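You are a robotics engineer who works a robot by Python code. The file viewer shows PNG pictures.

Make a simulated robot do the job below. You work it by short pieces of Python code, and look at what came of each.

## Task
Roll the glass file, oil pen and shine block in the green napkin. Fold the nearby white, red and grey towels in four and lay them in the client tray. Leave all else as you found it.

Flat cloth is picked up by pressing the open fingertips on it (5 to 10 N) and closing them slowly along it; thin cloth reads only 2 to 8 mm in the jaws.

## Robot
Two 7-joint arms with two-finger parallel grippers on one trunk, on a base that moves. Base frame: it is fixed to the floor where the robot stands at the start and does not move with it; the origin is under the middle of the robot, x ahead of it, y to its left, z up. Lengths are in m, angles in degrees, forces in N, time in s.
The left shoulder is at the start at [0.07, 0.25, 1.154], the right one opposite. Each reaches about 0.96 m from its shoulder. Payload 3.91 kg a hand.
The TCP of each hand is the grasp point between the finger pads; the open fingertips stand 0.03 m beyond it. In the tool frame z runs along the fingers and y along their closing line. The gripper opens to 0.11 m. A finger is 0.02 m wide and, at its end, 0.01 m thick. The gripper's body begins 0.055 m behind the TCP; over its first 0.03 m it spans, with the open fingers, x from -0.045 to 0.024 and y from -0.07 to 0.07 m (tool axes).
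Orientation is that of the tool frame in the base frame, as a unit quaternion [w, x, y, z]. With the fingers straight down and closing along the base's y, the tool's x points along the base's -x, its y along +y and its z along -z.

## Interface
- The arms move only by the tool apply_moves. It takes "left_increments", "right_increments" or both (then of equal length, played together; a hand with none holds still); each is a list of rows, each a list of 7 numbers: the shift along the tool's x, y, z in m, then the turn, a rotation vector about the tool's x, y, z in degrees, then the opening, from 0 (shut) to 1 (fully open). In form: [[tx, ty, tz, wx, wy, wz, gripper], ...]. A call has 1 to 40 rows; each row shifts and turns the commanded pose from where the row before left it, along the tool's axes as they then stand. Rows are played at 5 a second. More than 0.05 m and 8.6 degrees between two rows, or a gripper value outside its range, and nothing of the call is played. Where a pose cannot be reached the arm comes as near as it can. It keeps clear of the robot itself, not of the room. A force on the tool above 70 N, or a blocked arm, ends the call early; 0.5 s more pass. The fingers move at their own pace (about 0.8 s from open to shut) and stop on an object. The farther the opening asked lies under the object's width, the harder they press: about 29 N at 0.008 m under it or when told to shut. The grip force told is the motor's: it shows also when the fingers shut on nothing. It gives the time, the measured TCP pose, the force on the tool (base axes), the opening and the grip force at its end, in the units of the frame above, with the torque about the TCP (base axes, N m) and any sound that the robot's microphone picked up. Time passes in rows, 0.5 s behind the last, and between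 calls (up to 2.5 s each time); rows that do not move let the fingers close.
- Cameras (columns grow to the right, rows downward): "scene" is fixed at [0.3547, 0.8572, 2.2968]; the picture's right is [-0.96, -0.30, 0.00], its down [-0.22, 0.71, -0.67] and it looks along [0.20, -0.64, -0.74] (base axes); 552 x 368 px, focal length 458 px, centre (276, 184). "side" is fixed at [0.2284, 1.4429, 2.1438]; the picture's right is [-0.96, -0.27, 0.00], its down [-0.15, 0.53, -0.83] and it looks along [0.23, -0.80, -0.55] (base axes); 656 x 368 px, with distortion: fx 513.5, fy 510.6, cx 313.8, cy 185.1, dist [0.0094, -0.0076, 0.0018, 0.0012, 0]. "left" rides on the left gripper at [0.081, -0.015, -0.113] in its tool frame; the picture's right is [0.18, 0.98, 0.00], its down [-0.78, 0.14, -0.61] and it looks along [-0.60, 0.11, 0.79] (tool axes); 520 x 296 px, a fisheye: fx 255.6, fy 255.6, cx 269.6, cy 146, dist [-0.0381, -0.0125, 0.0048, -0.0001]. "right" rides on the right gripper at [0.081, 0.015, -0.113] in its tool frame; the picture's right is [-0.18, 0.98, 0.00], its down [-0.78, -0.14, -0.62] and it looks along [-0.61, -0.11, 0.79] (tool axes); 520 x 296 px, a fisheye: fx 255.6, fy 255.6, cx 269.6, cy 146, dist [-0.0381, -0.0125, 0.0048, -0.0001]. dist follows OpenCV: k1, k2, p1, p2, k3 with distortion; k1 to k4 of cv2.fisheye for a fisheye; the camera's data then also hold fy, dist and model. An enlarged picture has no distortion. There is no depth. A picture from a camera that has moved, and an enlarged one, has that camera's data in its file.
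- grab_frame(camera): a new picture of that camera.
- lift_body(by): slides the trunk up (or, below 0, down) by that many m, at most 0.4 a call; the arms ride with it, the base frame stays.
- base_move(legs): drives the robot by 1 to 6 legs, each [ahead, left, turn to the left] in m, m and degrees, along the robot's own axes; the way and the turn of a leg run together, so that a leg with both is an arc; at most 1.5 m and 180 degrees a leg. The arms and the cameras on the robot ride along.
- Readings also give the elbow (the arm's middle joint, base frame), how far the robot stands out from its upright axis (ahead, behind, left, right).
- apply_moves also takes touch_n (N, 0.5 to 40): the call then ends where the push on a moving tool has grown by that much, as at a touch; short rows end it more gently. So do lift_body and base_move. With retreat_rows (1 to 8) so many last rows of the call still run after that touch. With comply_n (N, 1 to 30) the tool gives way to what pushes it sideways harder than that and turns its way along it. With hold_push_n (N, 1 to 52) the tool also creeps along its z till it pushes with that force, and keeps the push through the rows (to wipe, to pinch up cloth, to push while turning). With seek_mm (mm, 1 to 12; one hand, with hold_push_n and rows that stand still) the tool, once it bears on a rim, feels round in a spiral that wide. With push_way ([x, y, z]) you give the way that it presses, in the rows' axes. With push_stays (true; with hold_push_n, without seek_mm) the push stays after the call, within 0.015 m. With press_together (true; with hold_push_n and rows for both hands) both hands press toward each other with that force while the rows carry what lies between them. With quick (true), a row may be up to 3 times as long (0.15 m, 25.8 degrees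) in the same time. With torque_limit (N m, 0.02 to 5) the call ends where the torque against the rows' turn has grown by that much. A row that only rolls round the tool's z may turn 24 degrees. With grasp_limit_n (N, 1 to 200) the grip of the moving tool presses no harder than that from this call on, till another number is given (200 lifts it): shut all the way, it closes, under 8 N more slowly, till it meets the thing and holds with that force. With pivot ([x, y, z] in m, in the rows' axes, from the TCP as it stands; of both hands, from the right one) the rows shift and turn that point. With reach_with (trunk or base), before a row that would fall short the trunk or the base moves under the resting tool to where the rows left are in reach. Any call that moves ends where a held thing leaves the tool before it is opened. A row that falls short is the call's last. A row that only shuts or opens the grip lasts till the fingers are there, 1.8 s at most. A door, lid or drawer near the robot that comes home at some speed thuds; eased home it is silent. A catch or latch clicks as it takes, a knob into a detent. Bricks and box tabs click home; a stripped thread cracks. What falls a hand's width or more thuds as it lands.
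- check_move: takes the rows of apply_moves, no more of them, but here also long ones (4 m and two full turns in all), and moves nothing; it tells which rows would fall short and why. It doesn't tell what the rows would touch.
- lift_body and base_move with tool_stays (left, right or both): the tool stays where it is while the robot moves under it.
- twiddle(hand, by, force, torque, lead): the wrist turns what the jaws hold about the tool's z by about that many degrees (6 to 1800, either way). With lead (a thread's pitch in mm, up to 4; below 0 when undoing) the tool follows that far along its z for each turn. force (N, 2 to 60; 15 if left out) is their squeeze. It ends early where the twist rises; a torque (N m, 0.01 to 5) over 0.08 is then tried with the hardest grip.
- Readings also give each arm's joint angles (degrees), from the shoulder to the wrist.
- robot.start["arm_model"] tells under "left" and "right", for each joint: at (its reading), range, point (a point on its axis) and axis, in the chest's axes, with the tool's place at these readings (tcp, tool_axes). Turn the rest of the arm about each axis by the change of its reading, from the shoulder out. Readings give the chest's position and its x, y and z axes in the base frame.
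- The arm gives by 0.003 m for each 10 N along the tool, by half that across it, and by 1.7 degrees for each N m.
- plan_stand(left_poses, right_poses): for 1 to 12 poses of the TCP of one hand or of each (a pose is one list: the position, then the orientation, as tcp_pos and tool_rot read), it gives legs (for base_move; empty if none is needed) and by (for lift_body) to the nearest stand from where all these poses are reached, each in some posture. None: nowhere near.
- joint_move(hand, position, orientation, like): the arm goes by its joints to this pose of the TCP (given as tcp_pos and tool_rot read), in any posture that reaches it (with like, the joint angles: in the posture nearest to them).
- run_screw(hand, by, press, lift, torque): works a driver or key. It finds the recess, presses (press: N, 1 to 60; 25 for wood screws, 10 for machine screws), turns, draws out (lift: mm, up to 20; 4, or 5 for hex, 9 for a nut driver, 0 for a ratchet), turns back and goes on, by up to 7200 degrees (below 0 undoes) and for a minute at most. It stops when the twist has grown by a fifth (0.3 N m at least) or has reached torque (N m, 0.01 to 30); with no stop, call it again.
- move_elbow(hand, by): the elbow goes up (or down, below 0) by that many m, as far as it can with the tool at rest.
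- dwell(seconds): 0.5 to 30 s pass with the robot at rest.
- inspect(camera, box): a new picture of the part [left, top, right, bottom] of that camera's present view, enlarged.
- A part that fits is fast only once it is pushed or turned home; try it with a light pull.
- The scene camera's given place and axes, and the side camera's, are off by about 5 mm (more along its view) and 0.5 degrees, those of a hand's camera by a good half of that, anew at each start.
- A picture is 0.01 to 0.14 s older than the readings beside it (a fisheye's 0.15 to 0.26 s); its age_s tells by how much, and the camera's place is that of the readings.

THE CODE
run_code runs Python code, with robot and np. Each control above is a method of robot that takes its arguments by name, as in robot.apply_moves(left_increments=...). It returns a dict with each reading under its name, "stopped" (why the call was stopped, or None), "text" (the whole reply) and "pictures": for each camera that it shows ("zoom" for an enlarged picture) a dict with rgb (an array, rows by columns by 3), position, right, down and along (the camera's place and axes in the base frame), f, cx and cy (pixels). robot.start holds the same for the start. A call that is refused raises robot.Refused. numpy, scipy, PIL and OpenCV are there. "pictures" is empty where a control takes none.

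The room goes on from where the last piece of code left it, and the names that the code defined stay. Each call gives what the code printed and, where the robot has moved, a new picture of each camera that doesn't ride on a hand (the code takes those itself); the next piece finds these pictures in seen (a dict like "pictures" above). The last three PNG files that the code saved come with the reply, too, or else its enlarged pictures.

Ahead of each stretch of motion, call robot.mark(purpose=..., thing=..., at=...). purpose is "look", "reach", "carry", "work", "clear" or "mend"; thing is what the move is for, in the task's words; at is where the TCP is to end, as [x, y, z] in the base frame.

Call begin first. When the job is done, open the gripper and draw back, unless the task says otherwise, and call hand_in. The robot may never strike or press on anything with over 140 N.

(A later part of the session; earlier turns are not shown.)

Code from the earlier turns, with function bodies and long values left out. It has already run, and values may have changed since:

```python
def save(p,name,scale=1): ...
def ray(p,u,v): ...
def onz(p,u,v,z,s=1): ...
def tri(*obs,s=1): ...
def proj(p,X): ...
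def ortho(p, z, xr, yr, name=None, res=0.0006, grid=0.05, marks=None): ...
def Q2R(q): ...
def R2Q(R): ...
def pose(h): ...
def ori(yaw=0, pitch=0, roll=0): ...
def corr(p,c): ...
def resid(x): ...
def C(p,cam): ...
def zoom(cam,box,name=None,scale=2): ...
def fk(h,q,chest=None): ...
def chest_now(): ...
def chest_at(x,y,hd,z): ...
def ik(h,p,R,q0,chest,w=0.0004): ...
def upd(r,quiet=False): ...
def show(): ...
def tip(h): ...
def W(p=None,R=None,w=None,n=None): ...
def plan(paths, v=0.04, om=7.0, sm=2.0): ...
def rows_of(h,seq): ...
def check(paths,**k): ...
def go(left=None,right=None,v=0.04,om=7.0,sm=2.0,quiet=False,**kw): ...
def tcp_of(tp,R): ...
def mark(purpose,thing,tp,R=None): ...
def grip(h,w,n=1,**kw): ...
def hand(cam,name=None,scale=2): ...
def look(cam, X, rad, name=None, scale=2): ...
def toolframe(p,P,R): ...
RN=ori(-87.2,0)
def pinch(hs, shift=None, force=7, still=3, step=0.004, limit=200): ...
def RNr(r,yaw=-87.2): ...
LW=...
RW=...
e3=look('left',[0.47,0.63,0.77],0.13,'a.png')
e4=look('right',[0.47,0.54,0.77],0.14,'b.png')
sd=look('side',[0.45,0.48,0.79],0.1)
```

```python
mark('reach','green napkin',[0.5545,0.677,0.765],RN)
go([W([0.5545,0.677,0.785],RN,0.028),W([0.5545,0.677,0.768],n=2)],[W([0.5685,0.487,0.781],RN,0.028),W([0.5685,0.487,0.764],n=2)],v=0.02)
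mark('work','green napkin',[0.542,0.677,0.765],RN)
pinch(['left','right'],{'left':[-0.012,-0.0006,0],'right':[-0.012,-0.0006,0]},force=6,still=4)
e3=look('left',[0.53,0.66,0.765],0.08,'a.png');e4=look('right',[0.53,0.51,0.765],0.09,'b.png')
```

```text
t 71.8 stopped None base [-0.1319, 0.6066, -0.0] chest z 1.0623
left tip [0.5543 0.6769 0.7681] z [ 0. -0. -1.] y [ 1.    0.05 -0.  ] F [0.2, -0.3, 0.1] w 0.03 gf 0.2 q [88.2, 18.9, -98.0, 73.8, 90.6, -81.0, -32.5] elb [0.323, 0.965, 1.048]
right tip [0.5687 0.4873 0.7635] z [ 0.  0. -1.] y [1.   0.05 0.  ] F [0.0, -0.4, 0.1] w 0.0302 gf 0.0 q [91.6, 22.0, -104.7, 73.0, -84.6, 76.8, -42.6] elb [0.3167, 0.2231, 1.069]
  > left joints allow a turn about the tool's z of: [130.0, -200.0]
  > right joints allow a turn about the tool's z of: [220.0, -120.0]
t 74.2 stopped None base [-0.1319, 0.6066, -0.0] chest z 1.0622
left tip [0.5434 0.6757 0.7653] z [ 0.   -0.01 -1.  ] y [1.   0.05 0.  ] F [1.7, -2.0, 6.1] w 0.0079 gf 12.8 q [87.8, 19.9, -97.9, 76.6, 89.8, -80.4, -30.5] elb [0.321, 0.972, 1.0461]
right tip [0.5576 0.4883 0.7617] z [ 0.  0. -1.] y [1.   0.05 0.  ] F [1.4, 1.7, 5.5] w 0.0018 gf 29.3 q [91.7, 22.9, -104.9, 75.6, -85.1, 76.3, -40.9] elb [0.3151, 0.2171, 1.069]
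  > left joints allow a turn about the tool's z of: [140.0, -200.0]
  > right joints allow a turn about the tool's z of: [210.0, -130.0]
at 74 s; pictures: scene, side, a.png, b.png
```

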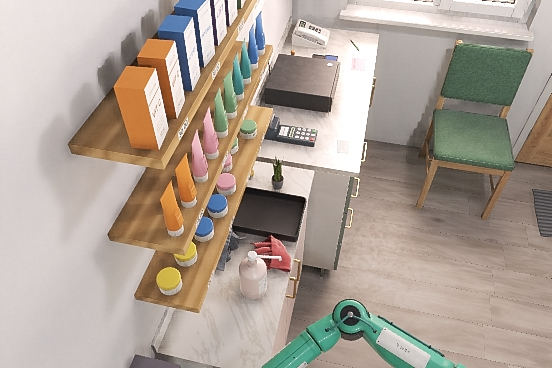

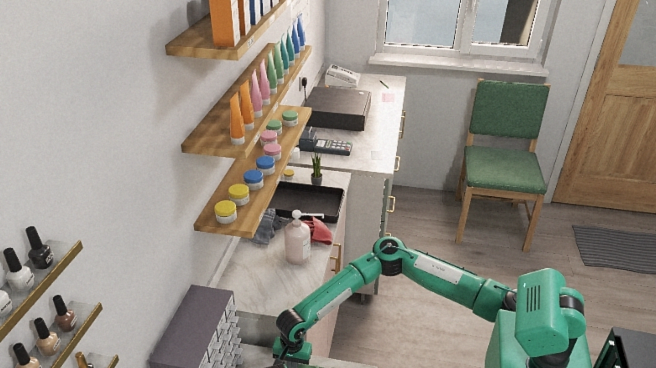

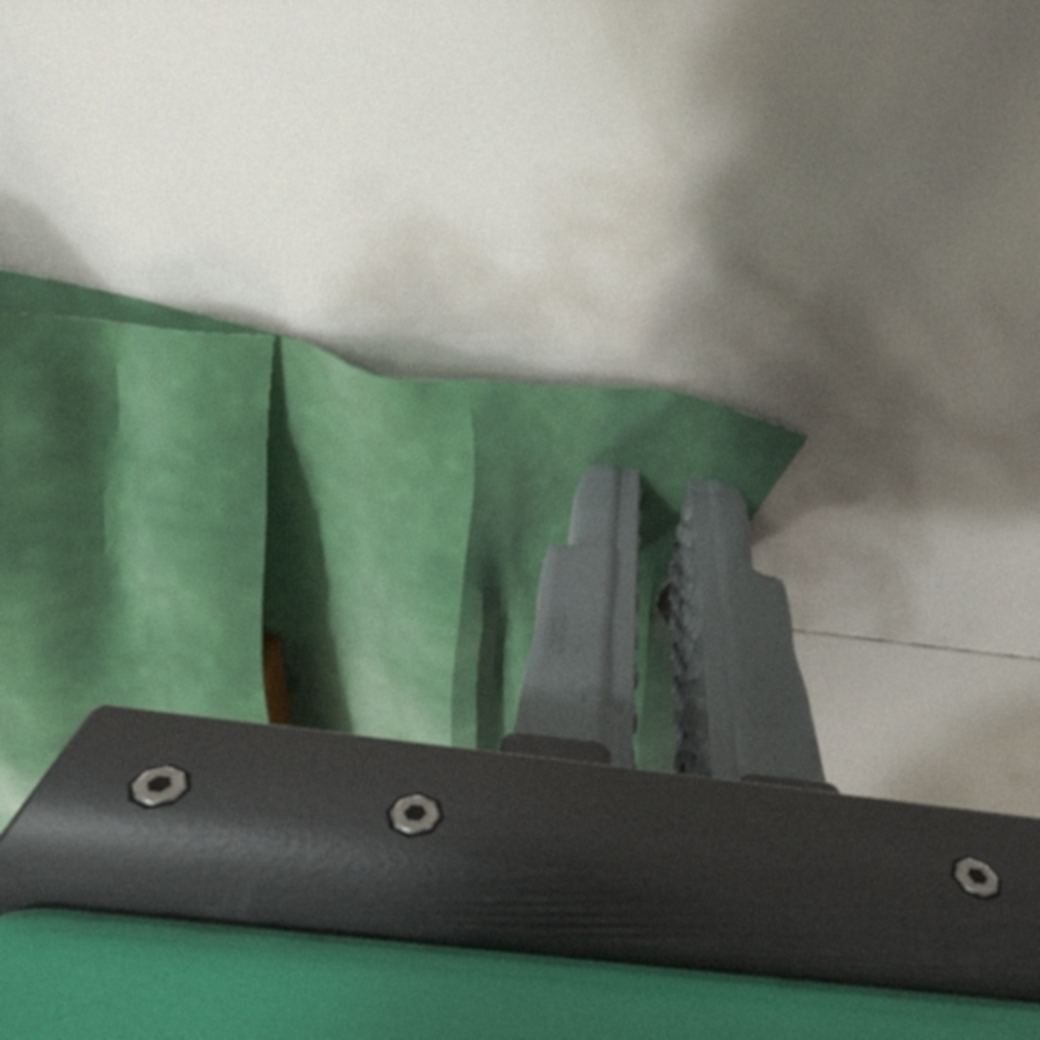

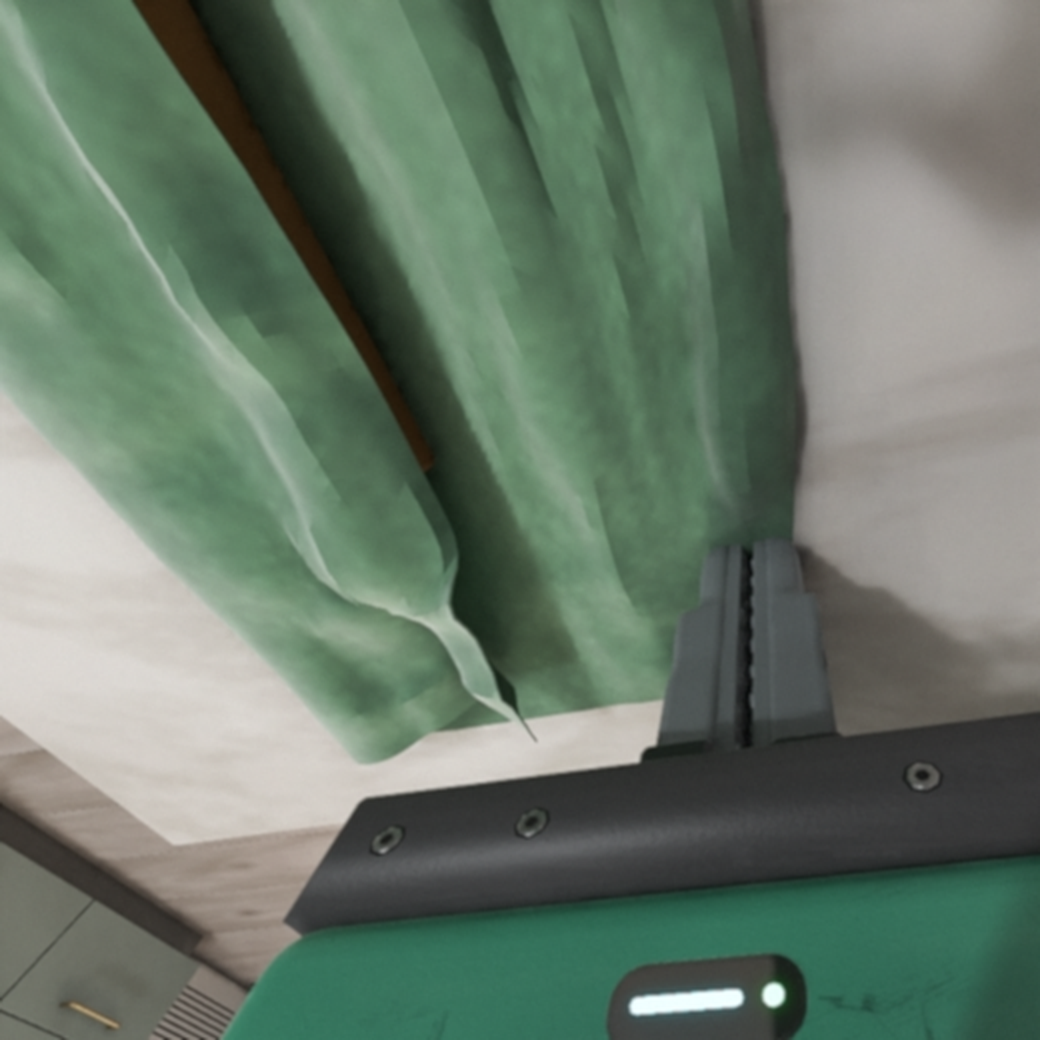

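```python
grip(['left','right'],0.0)
e3=look('left',[0.545,0.675,0.765],0.04,'a.png');e4=look('right',[0.555,0.49,0.765],0.04,'b.png')
```

```text
t 74.5 stopped None base [-0.1319, 0.6066, -0.0] chest z 1.0622
left tip [0.5434 0.6757 0.7653] z [ 0.   -0.01 -1.  ] y [1.   0.05 0.  ] F [1.8, -2.0, 5.9] w 0.0079 gf 12.6 q [87.8, 19.9, -97.9, 76.6, 89.8, -80.4, -30.5] elb [0.321, 0.972, 1.0461]
right tip [0.5576 0.4883 0.7617] z [ 0.  0. -1.] y [1.   0.05 0.  ] F [1.3, 1.6, 5.4] w 0.0018 gf 29.2 q [91.7, 22.9, -104.9, 75.6, -85.1, 76.3, -40.9] elb [0.315, 0.2161, 1.0691]
  > left joints allow a turn about the tool's z of: [140.0, -200.0]
  > right joints allow a turn about the tool's z of: [210.0, -130.0]
at 75 s; pictures: scene, side, a.png, b.png
```

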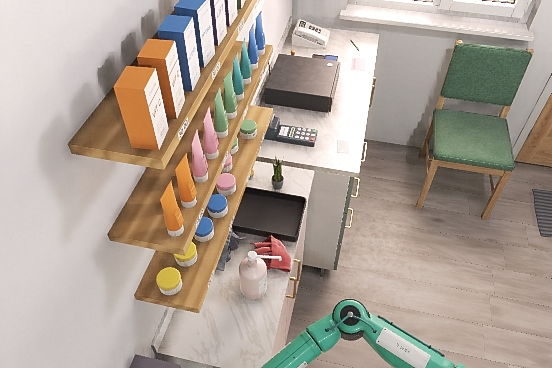

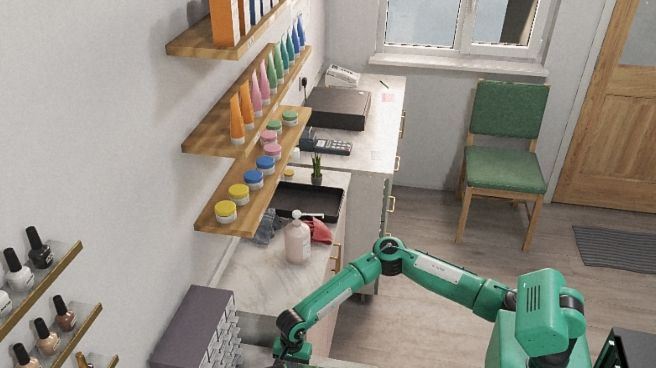

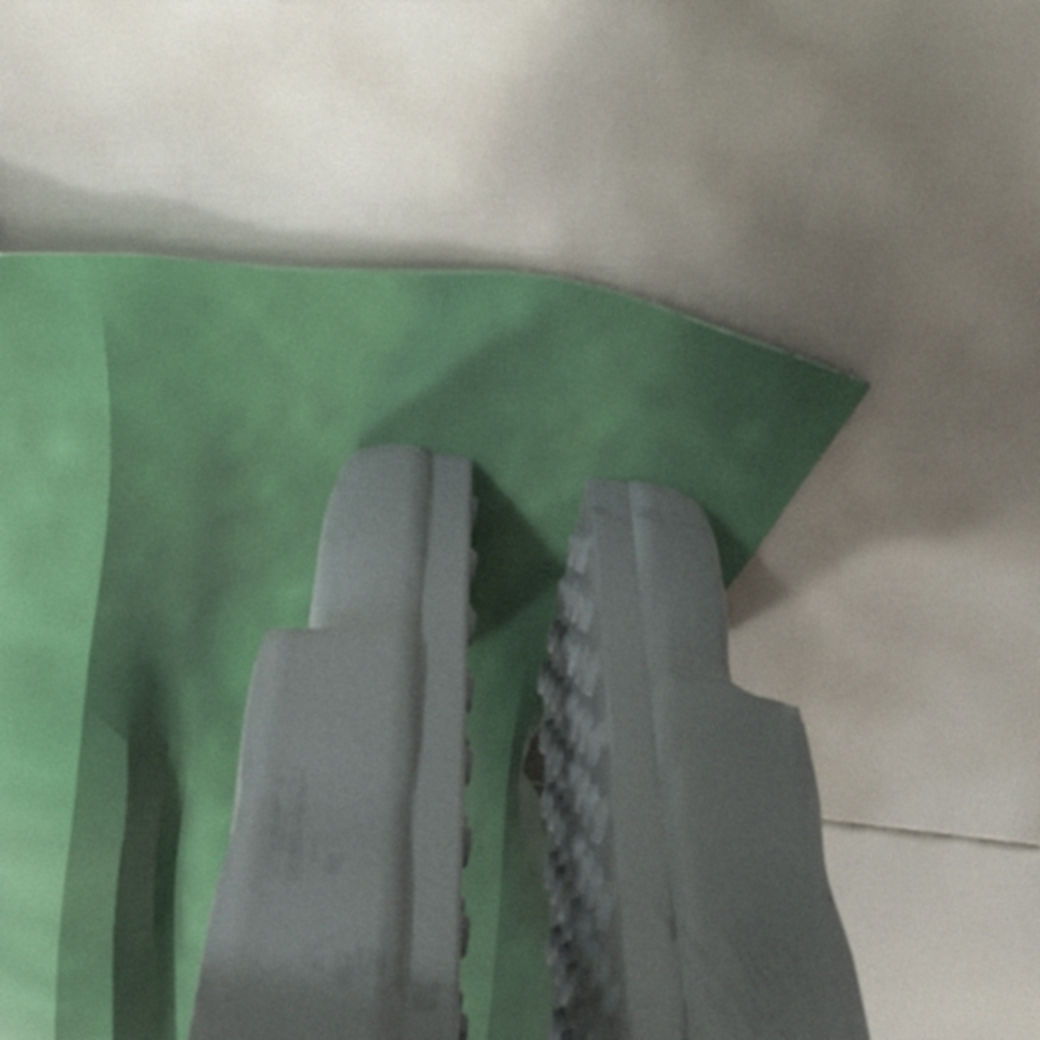

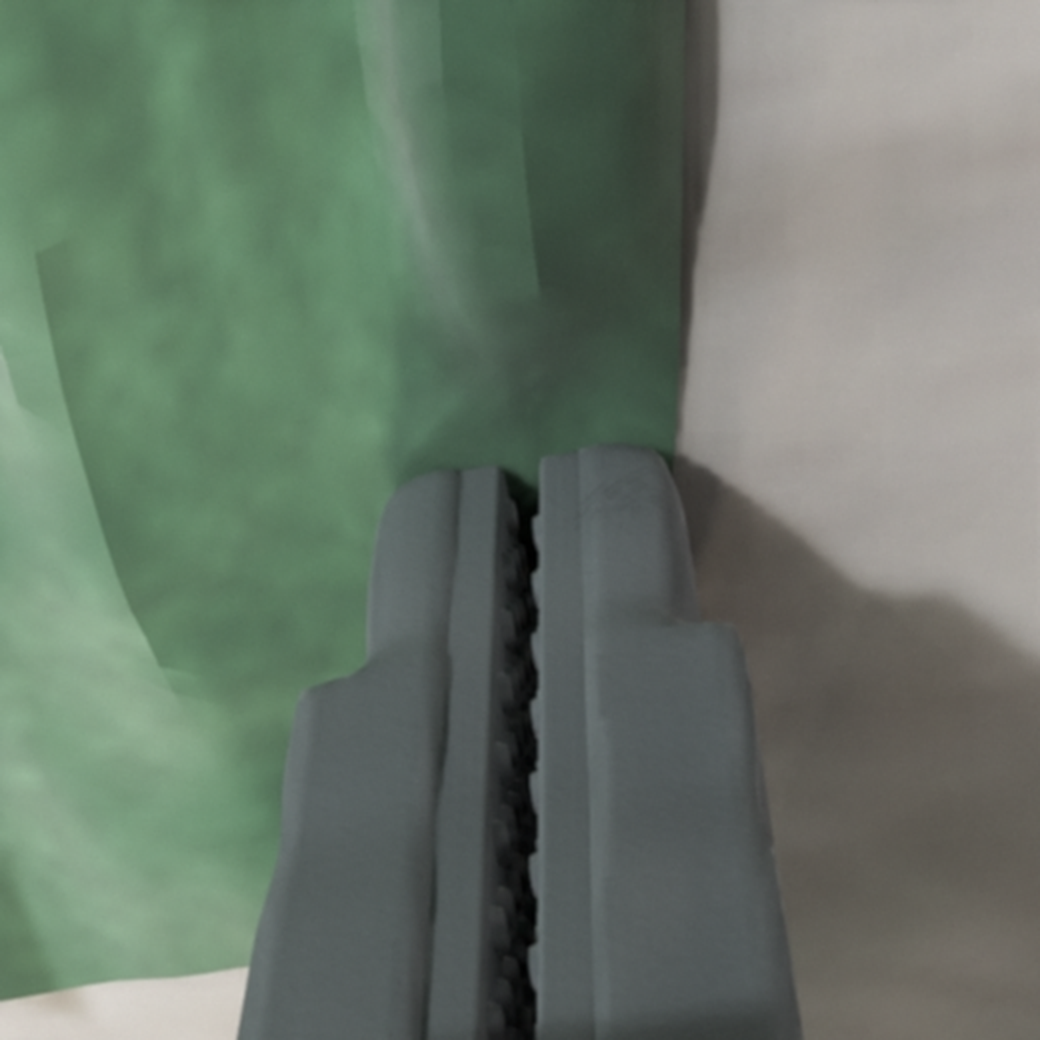

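```python
go([W([0.535,0.6745,0.795],RNr(3))],[W([0.549,0.4885,0.791],RNr(3))],v=0.012)
e3=look('left',[0.53,0.67,0.785],0.07,'a.png');e4=look('right',[0.545,0.50,0.785],0.07,'b.png');look('side',[0.52,0.48,0.79],0.1,'c.png');
```

```text
t 75.7 stopped stopped in row 5 (left hand): the held thing left the tool; the commanded pose is now the measured one base [-0.1319, 0.6066, -0.0] chest z 1.0622
left tip [0.5347 0.6749 0.7896] z [ 0.05  0.01 -1.  ] y [1.   0.05 0.05] F [0.1, 0.0, 0.3] w 0.0 gf 22.9 q [89.9, 21.3, -97.4, 81.3, 88.3, -81.4, -27.1] elb [0.318, 0.9811, 1.0599]
right tip [0.5492 0.4869 0.7862] z [ 0.04  0.   -1.  ] y [1.   0.05 0.04] F [0.1, 0.1, 0.0] w 0.0018 gf 29.1 q [94.0, 25.1, -104.4, 80.7, -86.4, 76.3, -37.4] elb [0.3091, 0.2022, 1.0841]
  > left joints allow a turn about the tool's z of: [140.0, -200.0]
  > right joints allow a turn about the tool's z of: [210.0, -130.0]
  > stopped in row 5 (left hand): the held thing left the tool; the commanded pose is now the measured one
at 76 s; pictures: scene, side, a.png, b.png, c.png
```

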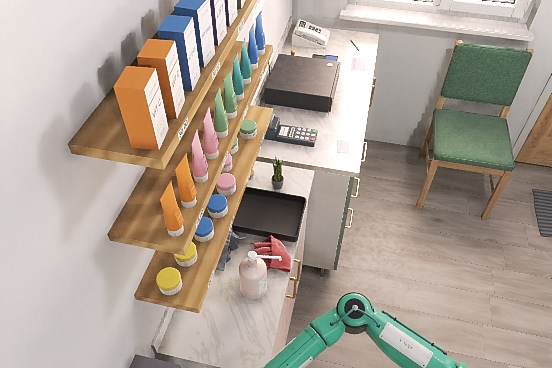

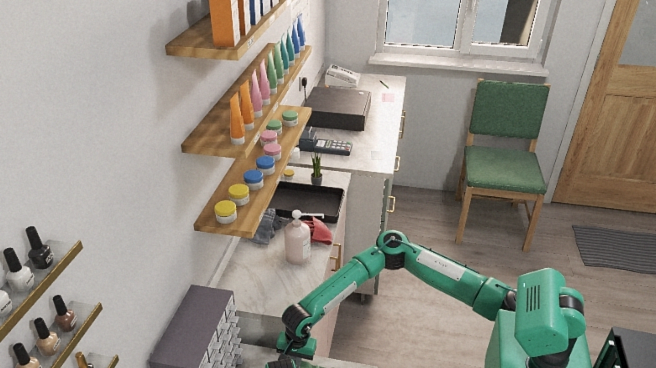

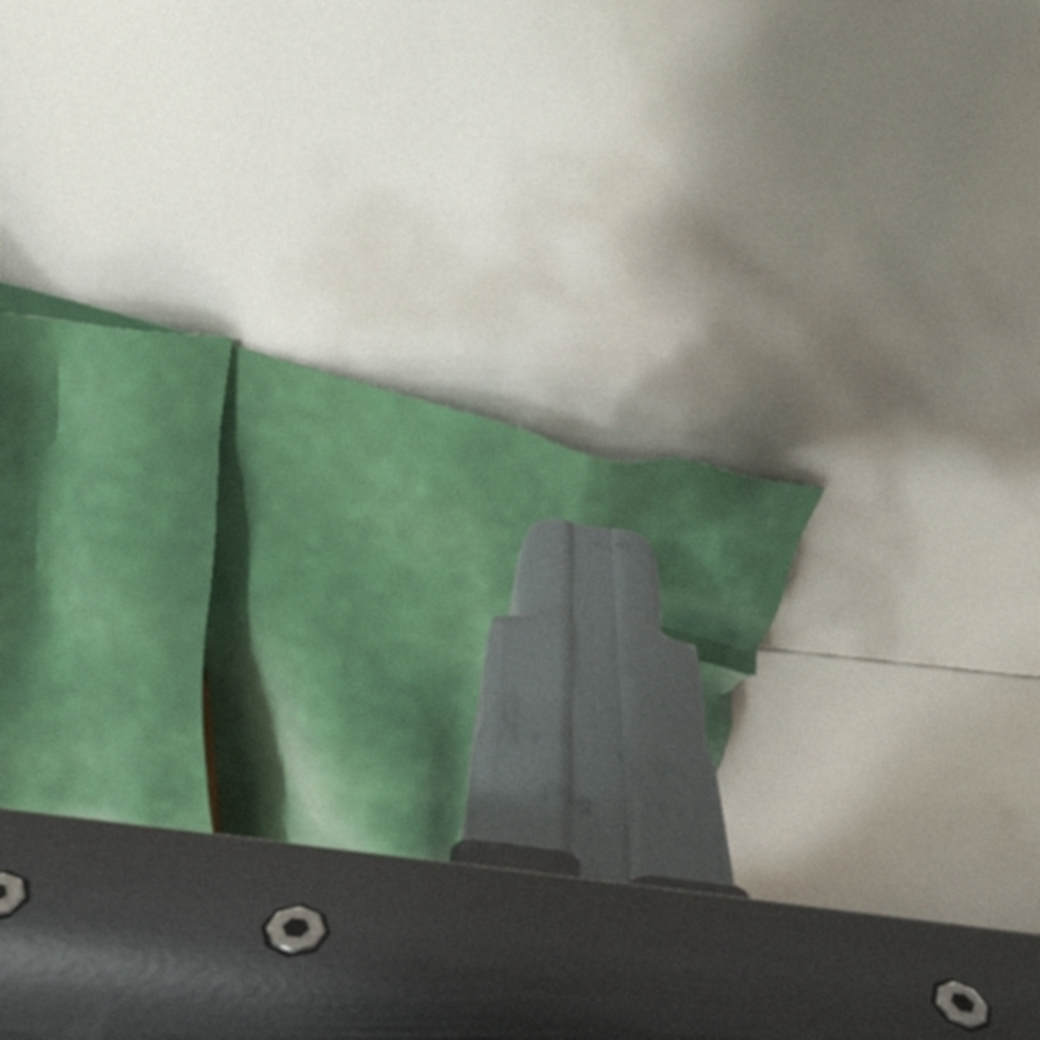

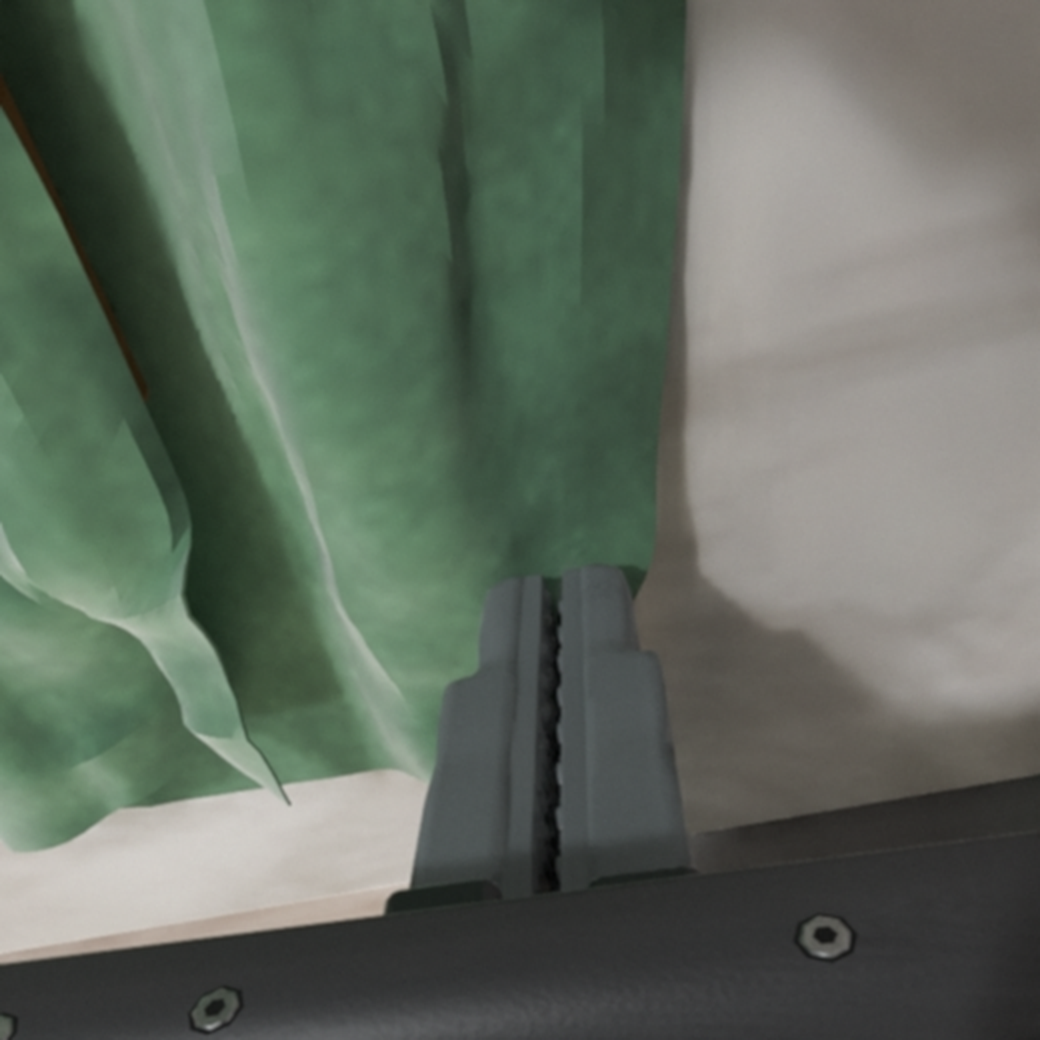

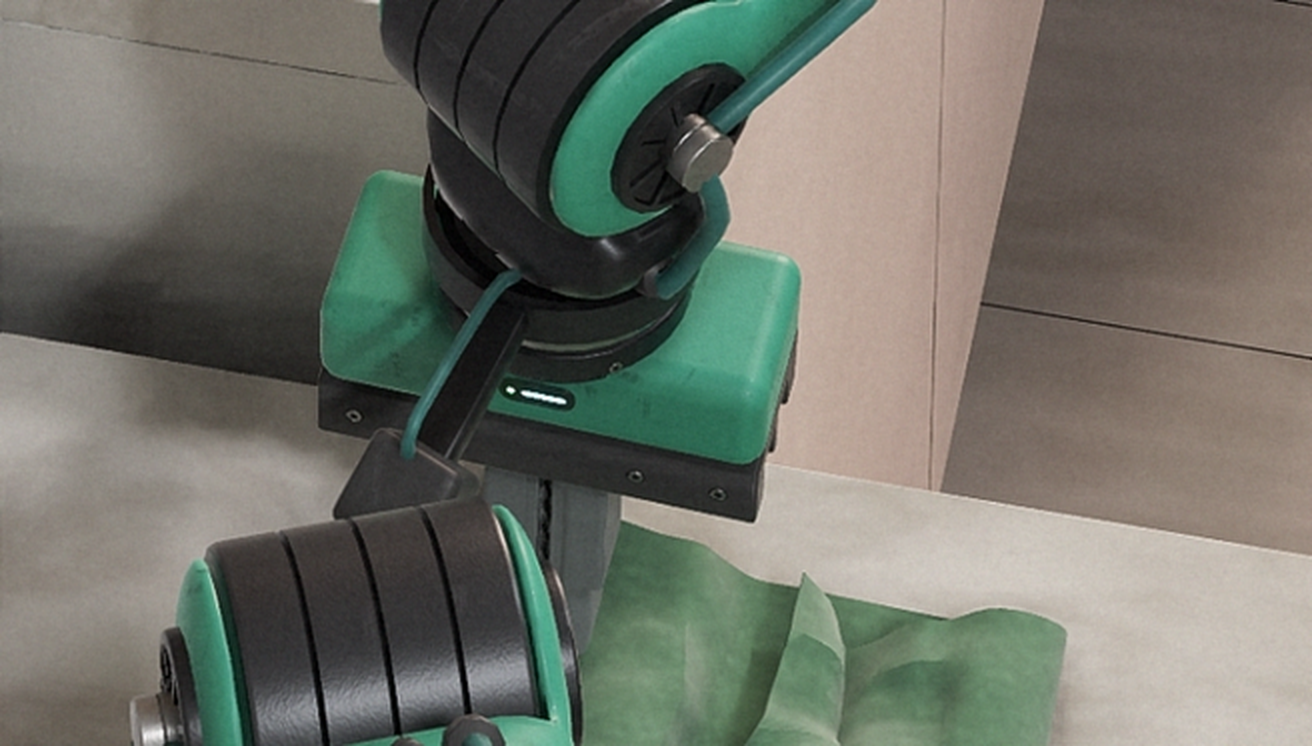

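```python
print([onz(e3,u,v,0.765,s=2) for u,v in [(823,489),(780,600),(756,660),(718,768),(590,458),(232,340)]])
```

```text
[array([0.5789, 0.6857, 0.765 ]), array([0.5793, 0.6621, 0.765 ]), array([0.5794, 0.6478, 0.765 ]), array([0.5807, 0.6188, 0.765 ]), array([0.5367, 0.6829, 0.765 ]), array([0.4765, 0.6907, 0.765 ])]
at 76 s; pictures: none, as the robot has not moved
```

```python
mark('mend','green napkin',[0.551,0.669,0.765],RN)
go([W([0.551,0.669,0.782],RN,0.036,n=3),W([0.551,0.669,0.7675],n=2)],v=0.02,quiet=True)
pinch('left',{'left':[-0.010,-0.0005,0]},force=9,still=4)
e3=look('left',[0.54,0.668,0.765],0.05,'a.png')
```

```text
t 80.4 stopped None base [-0.1319, 0.6066, -0.0] chest z 1.0623
left tip [0.5423 0.6678 0.7652] z [ 0.01 -0.   -1.  ] y [1.   0.05 0.01] F [2.0, 0.0, 7.7] w 0.0032 gf 29.8 q [87.1, 19.1, -96.8, 76.2, 88.7, -81.4, -29.8] elb [0.322, 0.9659, 1.041]
right tip [0.5494 0.4868 0.7858] z [ 0.04  0.   -1.  ] y [1.   0.05 0.04] F [0.1, 0.1, 0.0] w 0.0018 gf 29.3 q [94.0, 25.1, -104.4, 80.6, -86.4, 76.3, -37.6] elb [0.3091, 0.203, 1.083]
  > left joints allow a turn about the tool's z of: [140.0, -200.0]
at 80 s; pictures: scene, side, a.png
```

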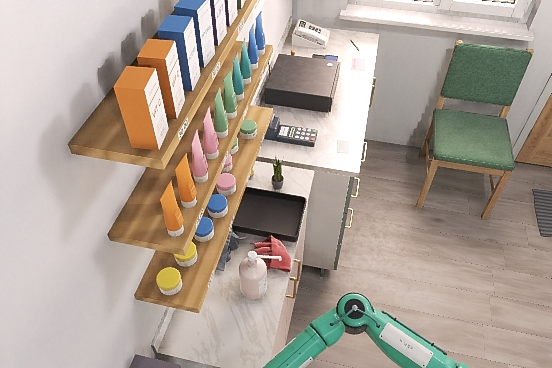

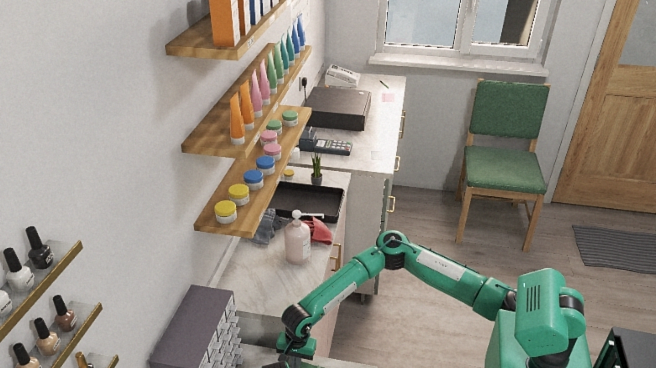

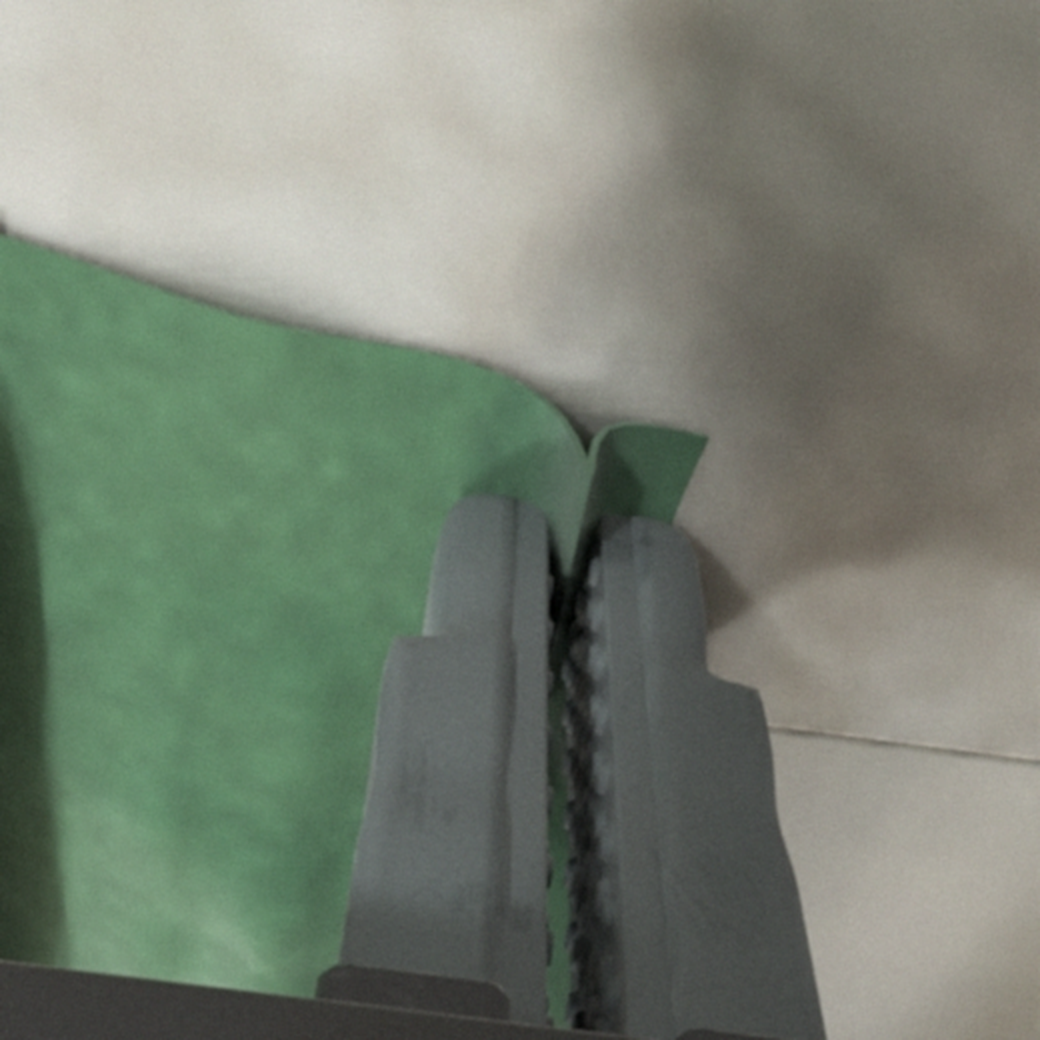

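```python
LW=[W([0.525,0.674,0.797],RNr(0)),W([0.492,0.677,0.82],RNr(10)),W([0.455,0.676,0.819],RNr(22)),W([0.425,0.675,0.804],RNr(33)),W([0.408,0.674,0.792],RNr(40))]
RW=[W([0.535,0.486,0.805],RNr(5)),W([0.497,0.484,0.828],RNr(12)),W([0.452,0.483,0.826],RNr(22)),W([0.412,0.482,0.806],RNr(33)),W([0.390,0.481,0.786],RNr(40))]
check({'left':LW,'right':RW},v=0.015,om=5)
mark('work','green napkin',[0.408,0.674,0.792],RNr(40))
go(LW,RW,v=0.015,om=5)
e3=look('left',[0.43,0.66,0.78],0.07,'a.png');e4=look('right',[0.43,0.53,0.78],0.11,'b.png');look('side',[0.43,0.48,0.79],0.08,'c.png');
```

```text
16 rows: every row is in reach
t 84.0 stopped None base [-0.1319, 0.6066, -0.0] chest z 1.0628
left tip [0.4063 0.6743 0.7886] z [ 0.64  0.03 -0.77] y [0.77 0.04 0.64] F [-0.7, -3.0, -0.2] w 0.002 gf 29.1 q [89.7, 27.7, -107.8, 125.7, 40.2, -86.6, 18.5] elb [0.301, 1.0228, 1.055]
right tip [0.3899 0.4829 0.7863] z [ 0.64  0.04 -0.77] y [0.77 0.04 0.64] F [0.5, 3.2, 0.5] w 0.0018 gf 28.3 q [93.6, 37.6, -114.3, 132.8, -144.3, 78.6, 14.8] elb [0.2671, 0.1251, 1.0759]
  > left joints allow a turn about the tool's z of: [220.0, -240.0]
  > right joints allow a turn about the tool's z of: [200.0, -210.0]
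at 84 s; pictures: scene, side, a.png, b.png, c.png
```

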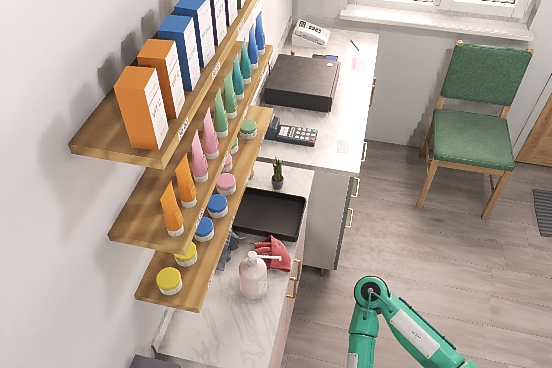

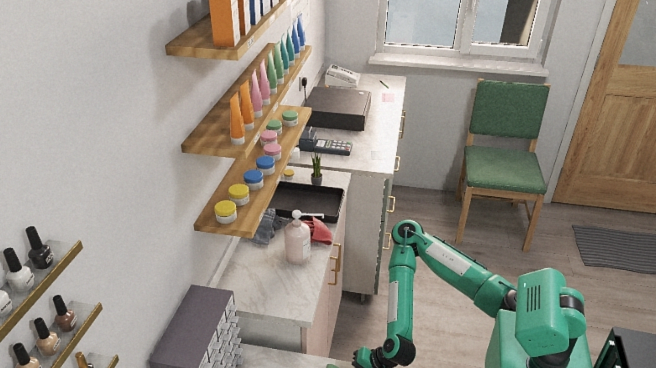

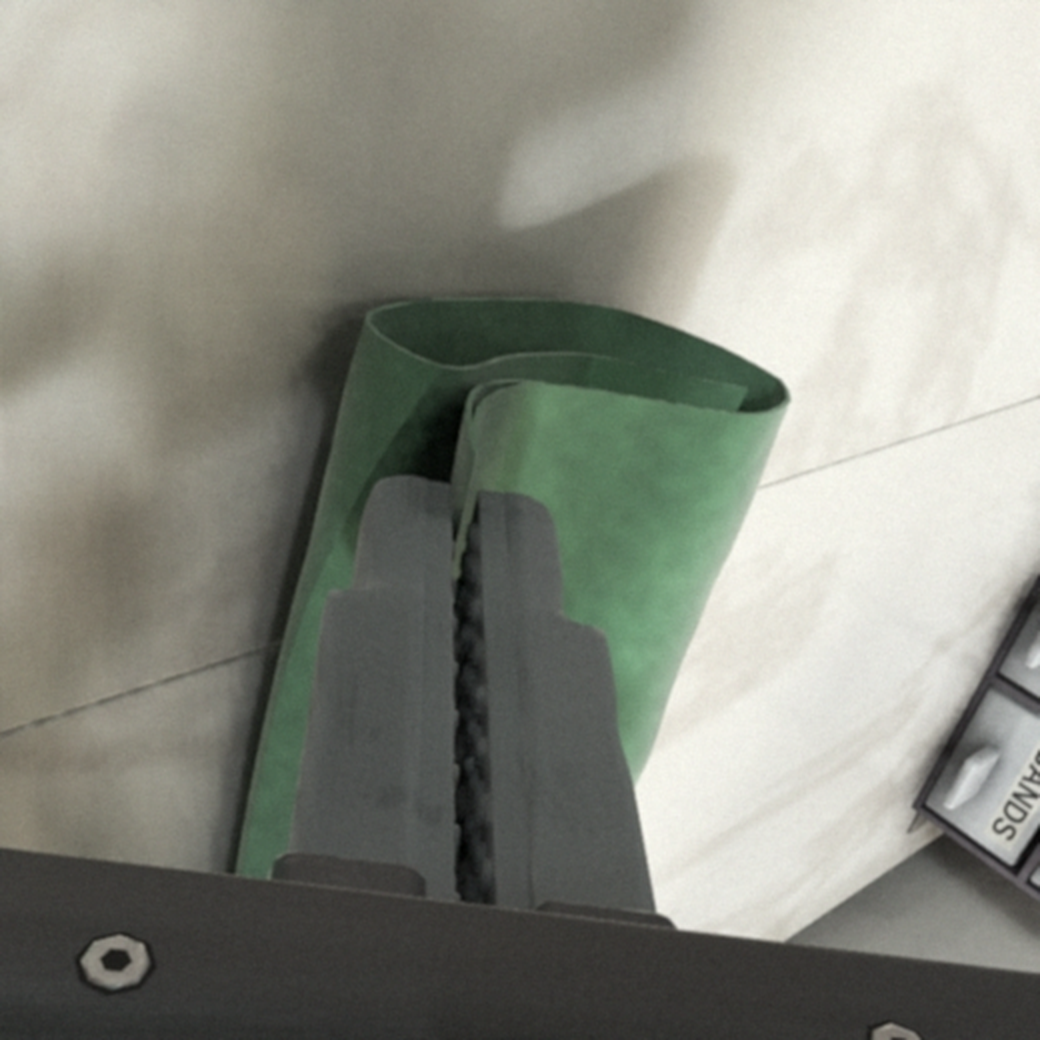

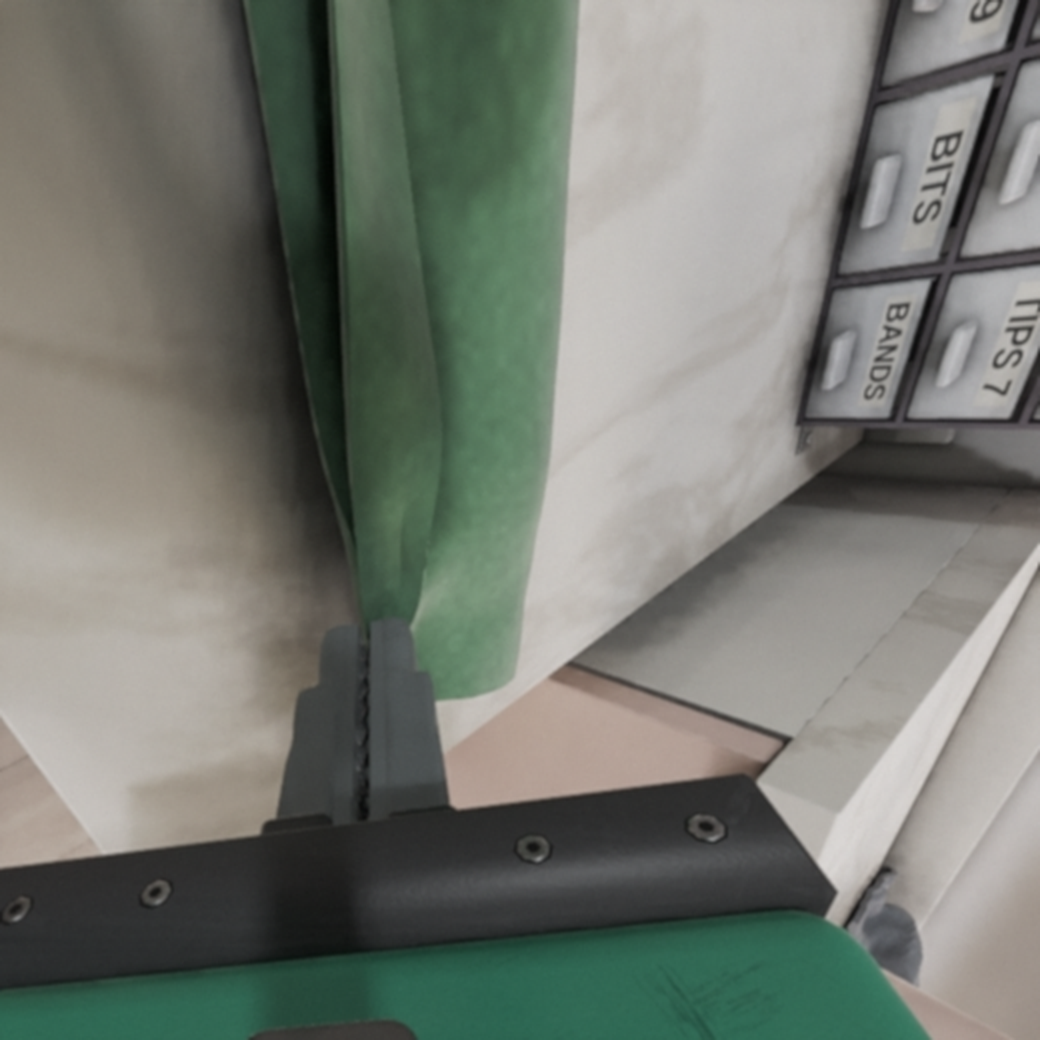

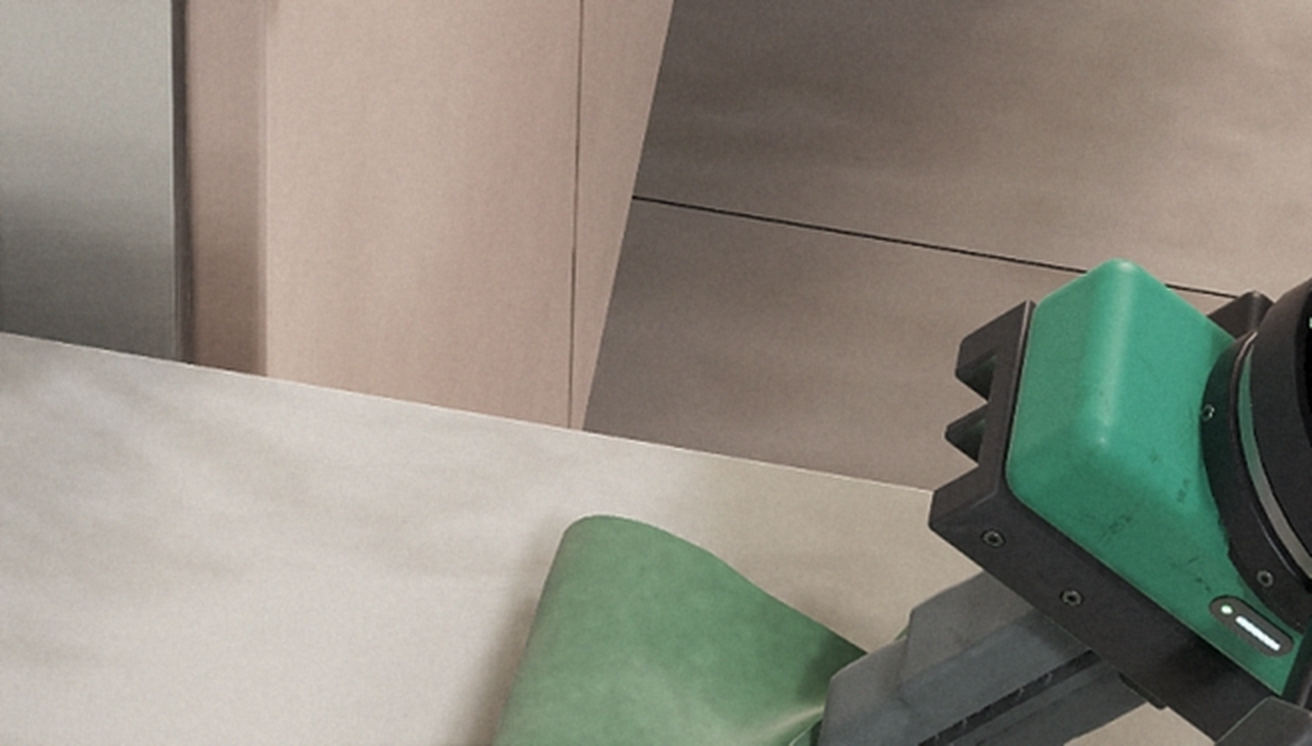

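```python
print('L end',onz(e3,368,316,0.771,s=2),onz(e3,790,402,0.778,s=2),'near',onz(e3,236,875,0.77,s=2),'far',onz(e3,636,780,0.782,s=2))
print('far',[onz(e4,u,v,0.778,s=2) for u,v in [(578,0),(566,250),(550,470),(514,680)]])
print('near',[onz(e4,u,v,0.768,s=2) for u,v in [(243,0),(290,280),(345,540)]])
print('chest corner',onz(e4,800,424,0.762,s=2))
```

```text
L end [0.4012 0.6974 0.771 ] [0.498  0.6796 0.778 ] near [0.3957 0.5979 0.77  ] far [0.4909 0.5938 0.782 ]
far [array([0.4821, 0.6108, 0.778 ]), array([0.4815, 0.5649, 0.778 ]), array([0.4777, 0.5076, 0.778 ]), array([0.4594, 0.4338, 0.778 ])]
near [array([0.3956, 0.6078, 0.768 ]), array([0.3949, 0.5671, 0.768 ]), array([0.3978, 0.5077, 0.768 ])]
chest corner [0.7418 0.4676 0.762 ]
at 84 s; pictures: none, as the robot has not moved
```

```python
LW=[W([0.372,0.6705,0.786],RNr(34))]
RW=[W([0.352,0.4815,0.782],RNr(32))]
mark('work','green napkin',[0.372,0.6705,0.786],RNr(34))
go(LW,RW,v=0.008)
e3=look('left',[0.41,0.66,0.78],0.08,'a.png');e4=look('right',[0.41,0.53,0.78],0.11,'b.png');sd=look('side',[0.41,0.48,0.79],0.08,'c.png');
```

```text
t 85.8 stopped None base [-0.1319, 0.6066, -0.0] chest z 1.0629
left tip [0.3727 0.6705 0.786 ] z [ 0.56  0.03 -0.83] y [0.83 0.04 0.56] F [-0.3, -2.6, 0.2] w 0.002 gf 28.5 q [89.8, 27.2, -106.6, 128.2, 46.2, -87.6, 19.3] elb [0.302, 1.0198, 1.0561]
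right tip [0.3512 0.4806 0.7815] z [ 0.53  0.03 -0.85] y [0.85 0.04 0.53] F [0.6, 2.6, 0.4] w 0.0018 gf 28.9 q [94.4, 38.0, -113.3, 135.5, -135.3, 78.9, 14.2] elb [0.266, 0.123, 1.0809]
  > left joints allow a turn about the tool's z of: [220.0, -200.0]
  > right joints allow a turn about the tool's z of: [210.0, -210.0]
at 86 s; pictures: scene, side, a.png, b.png, c.png
```

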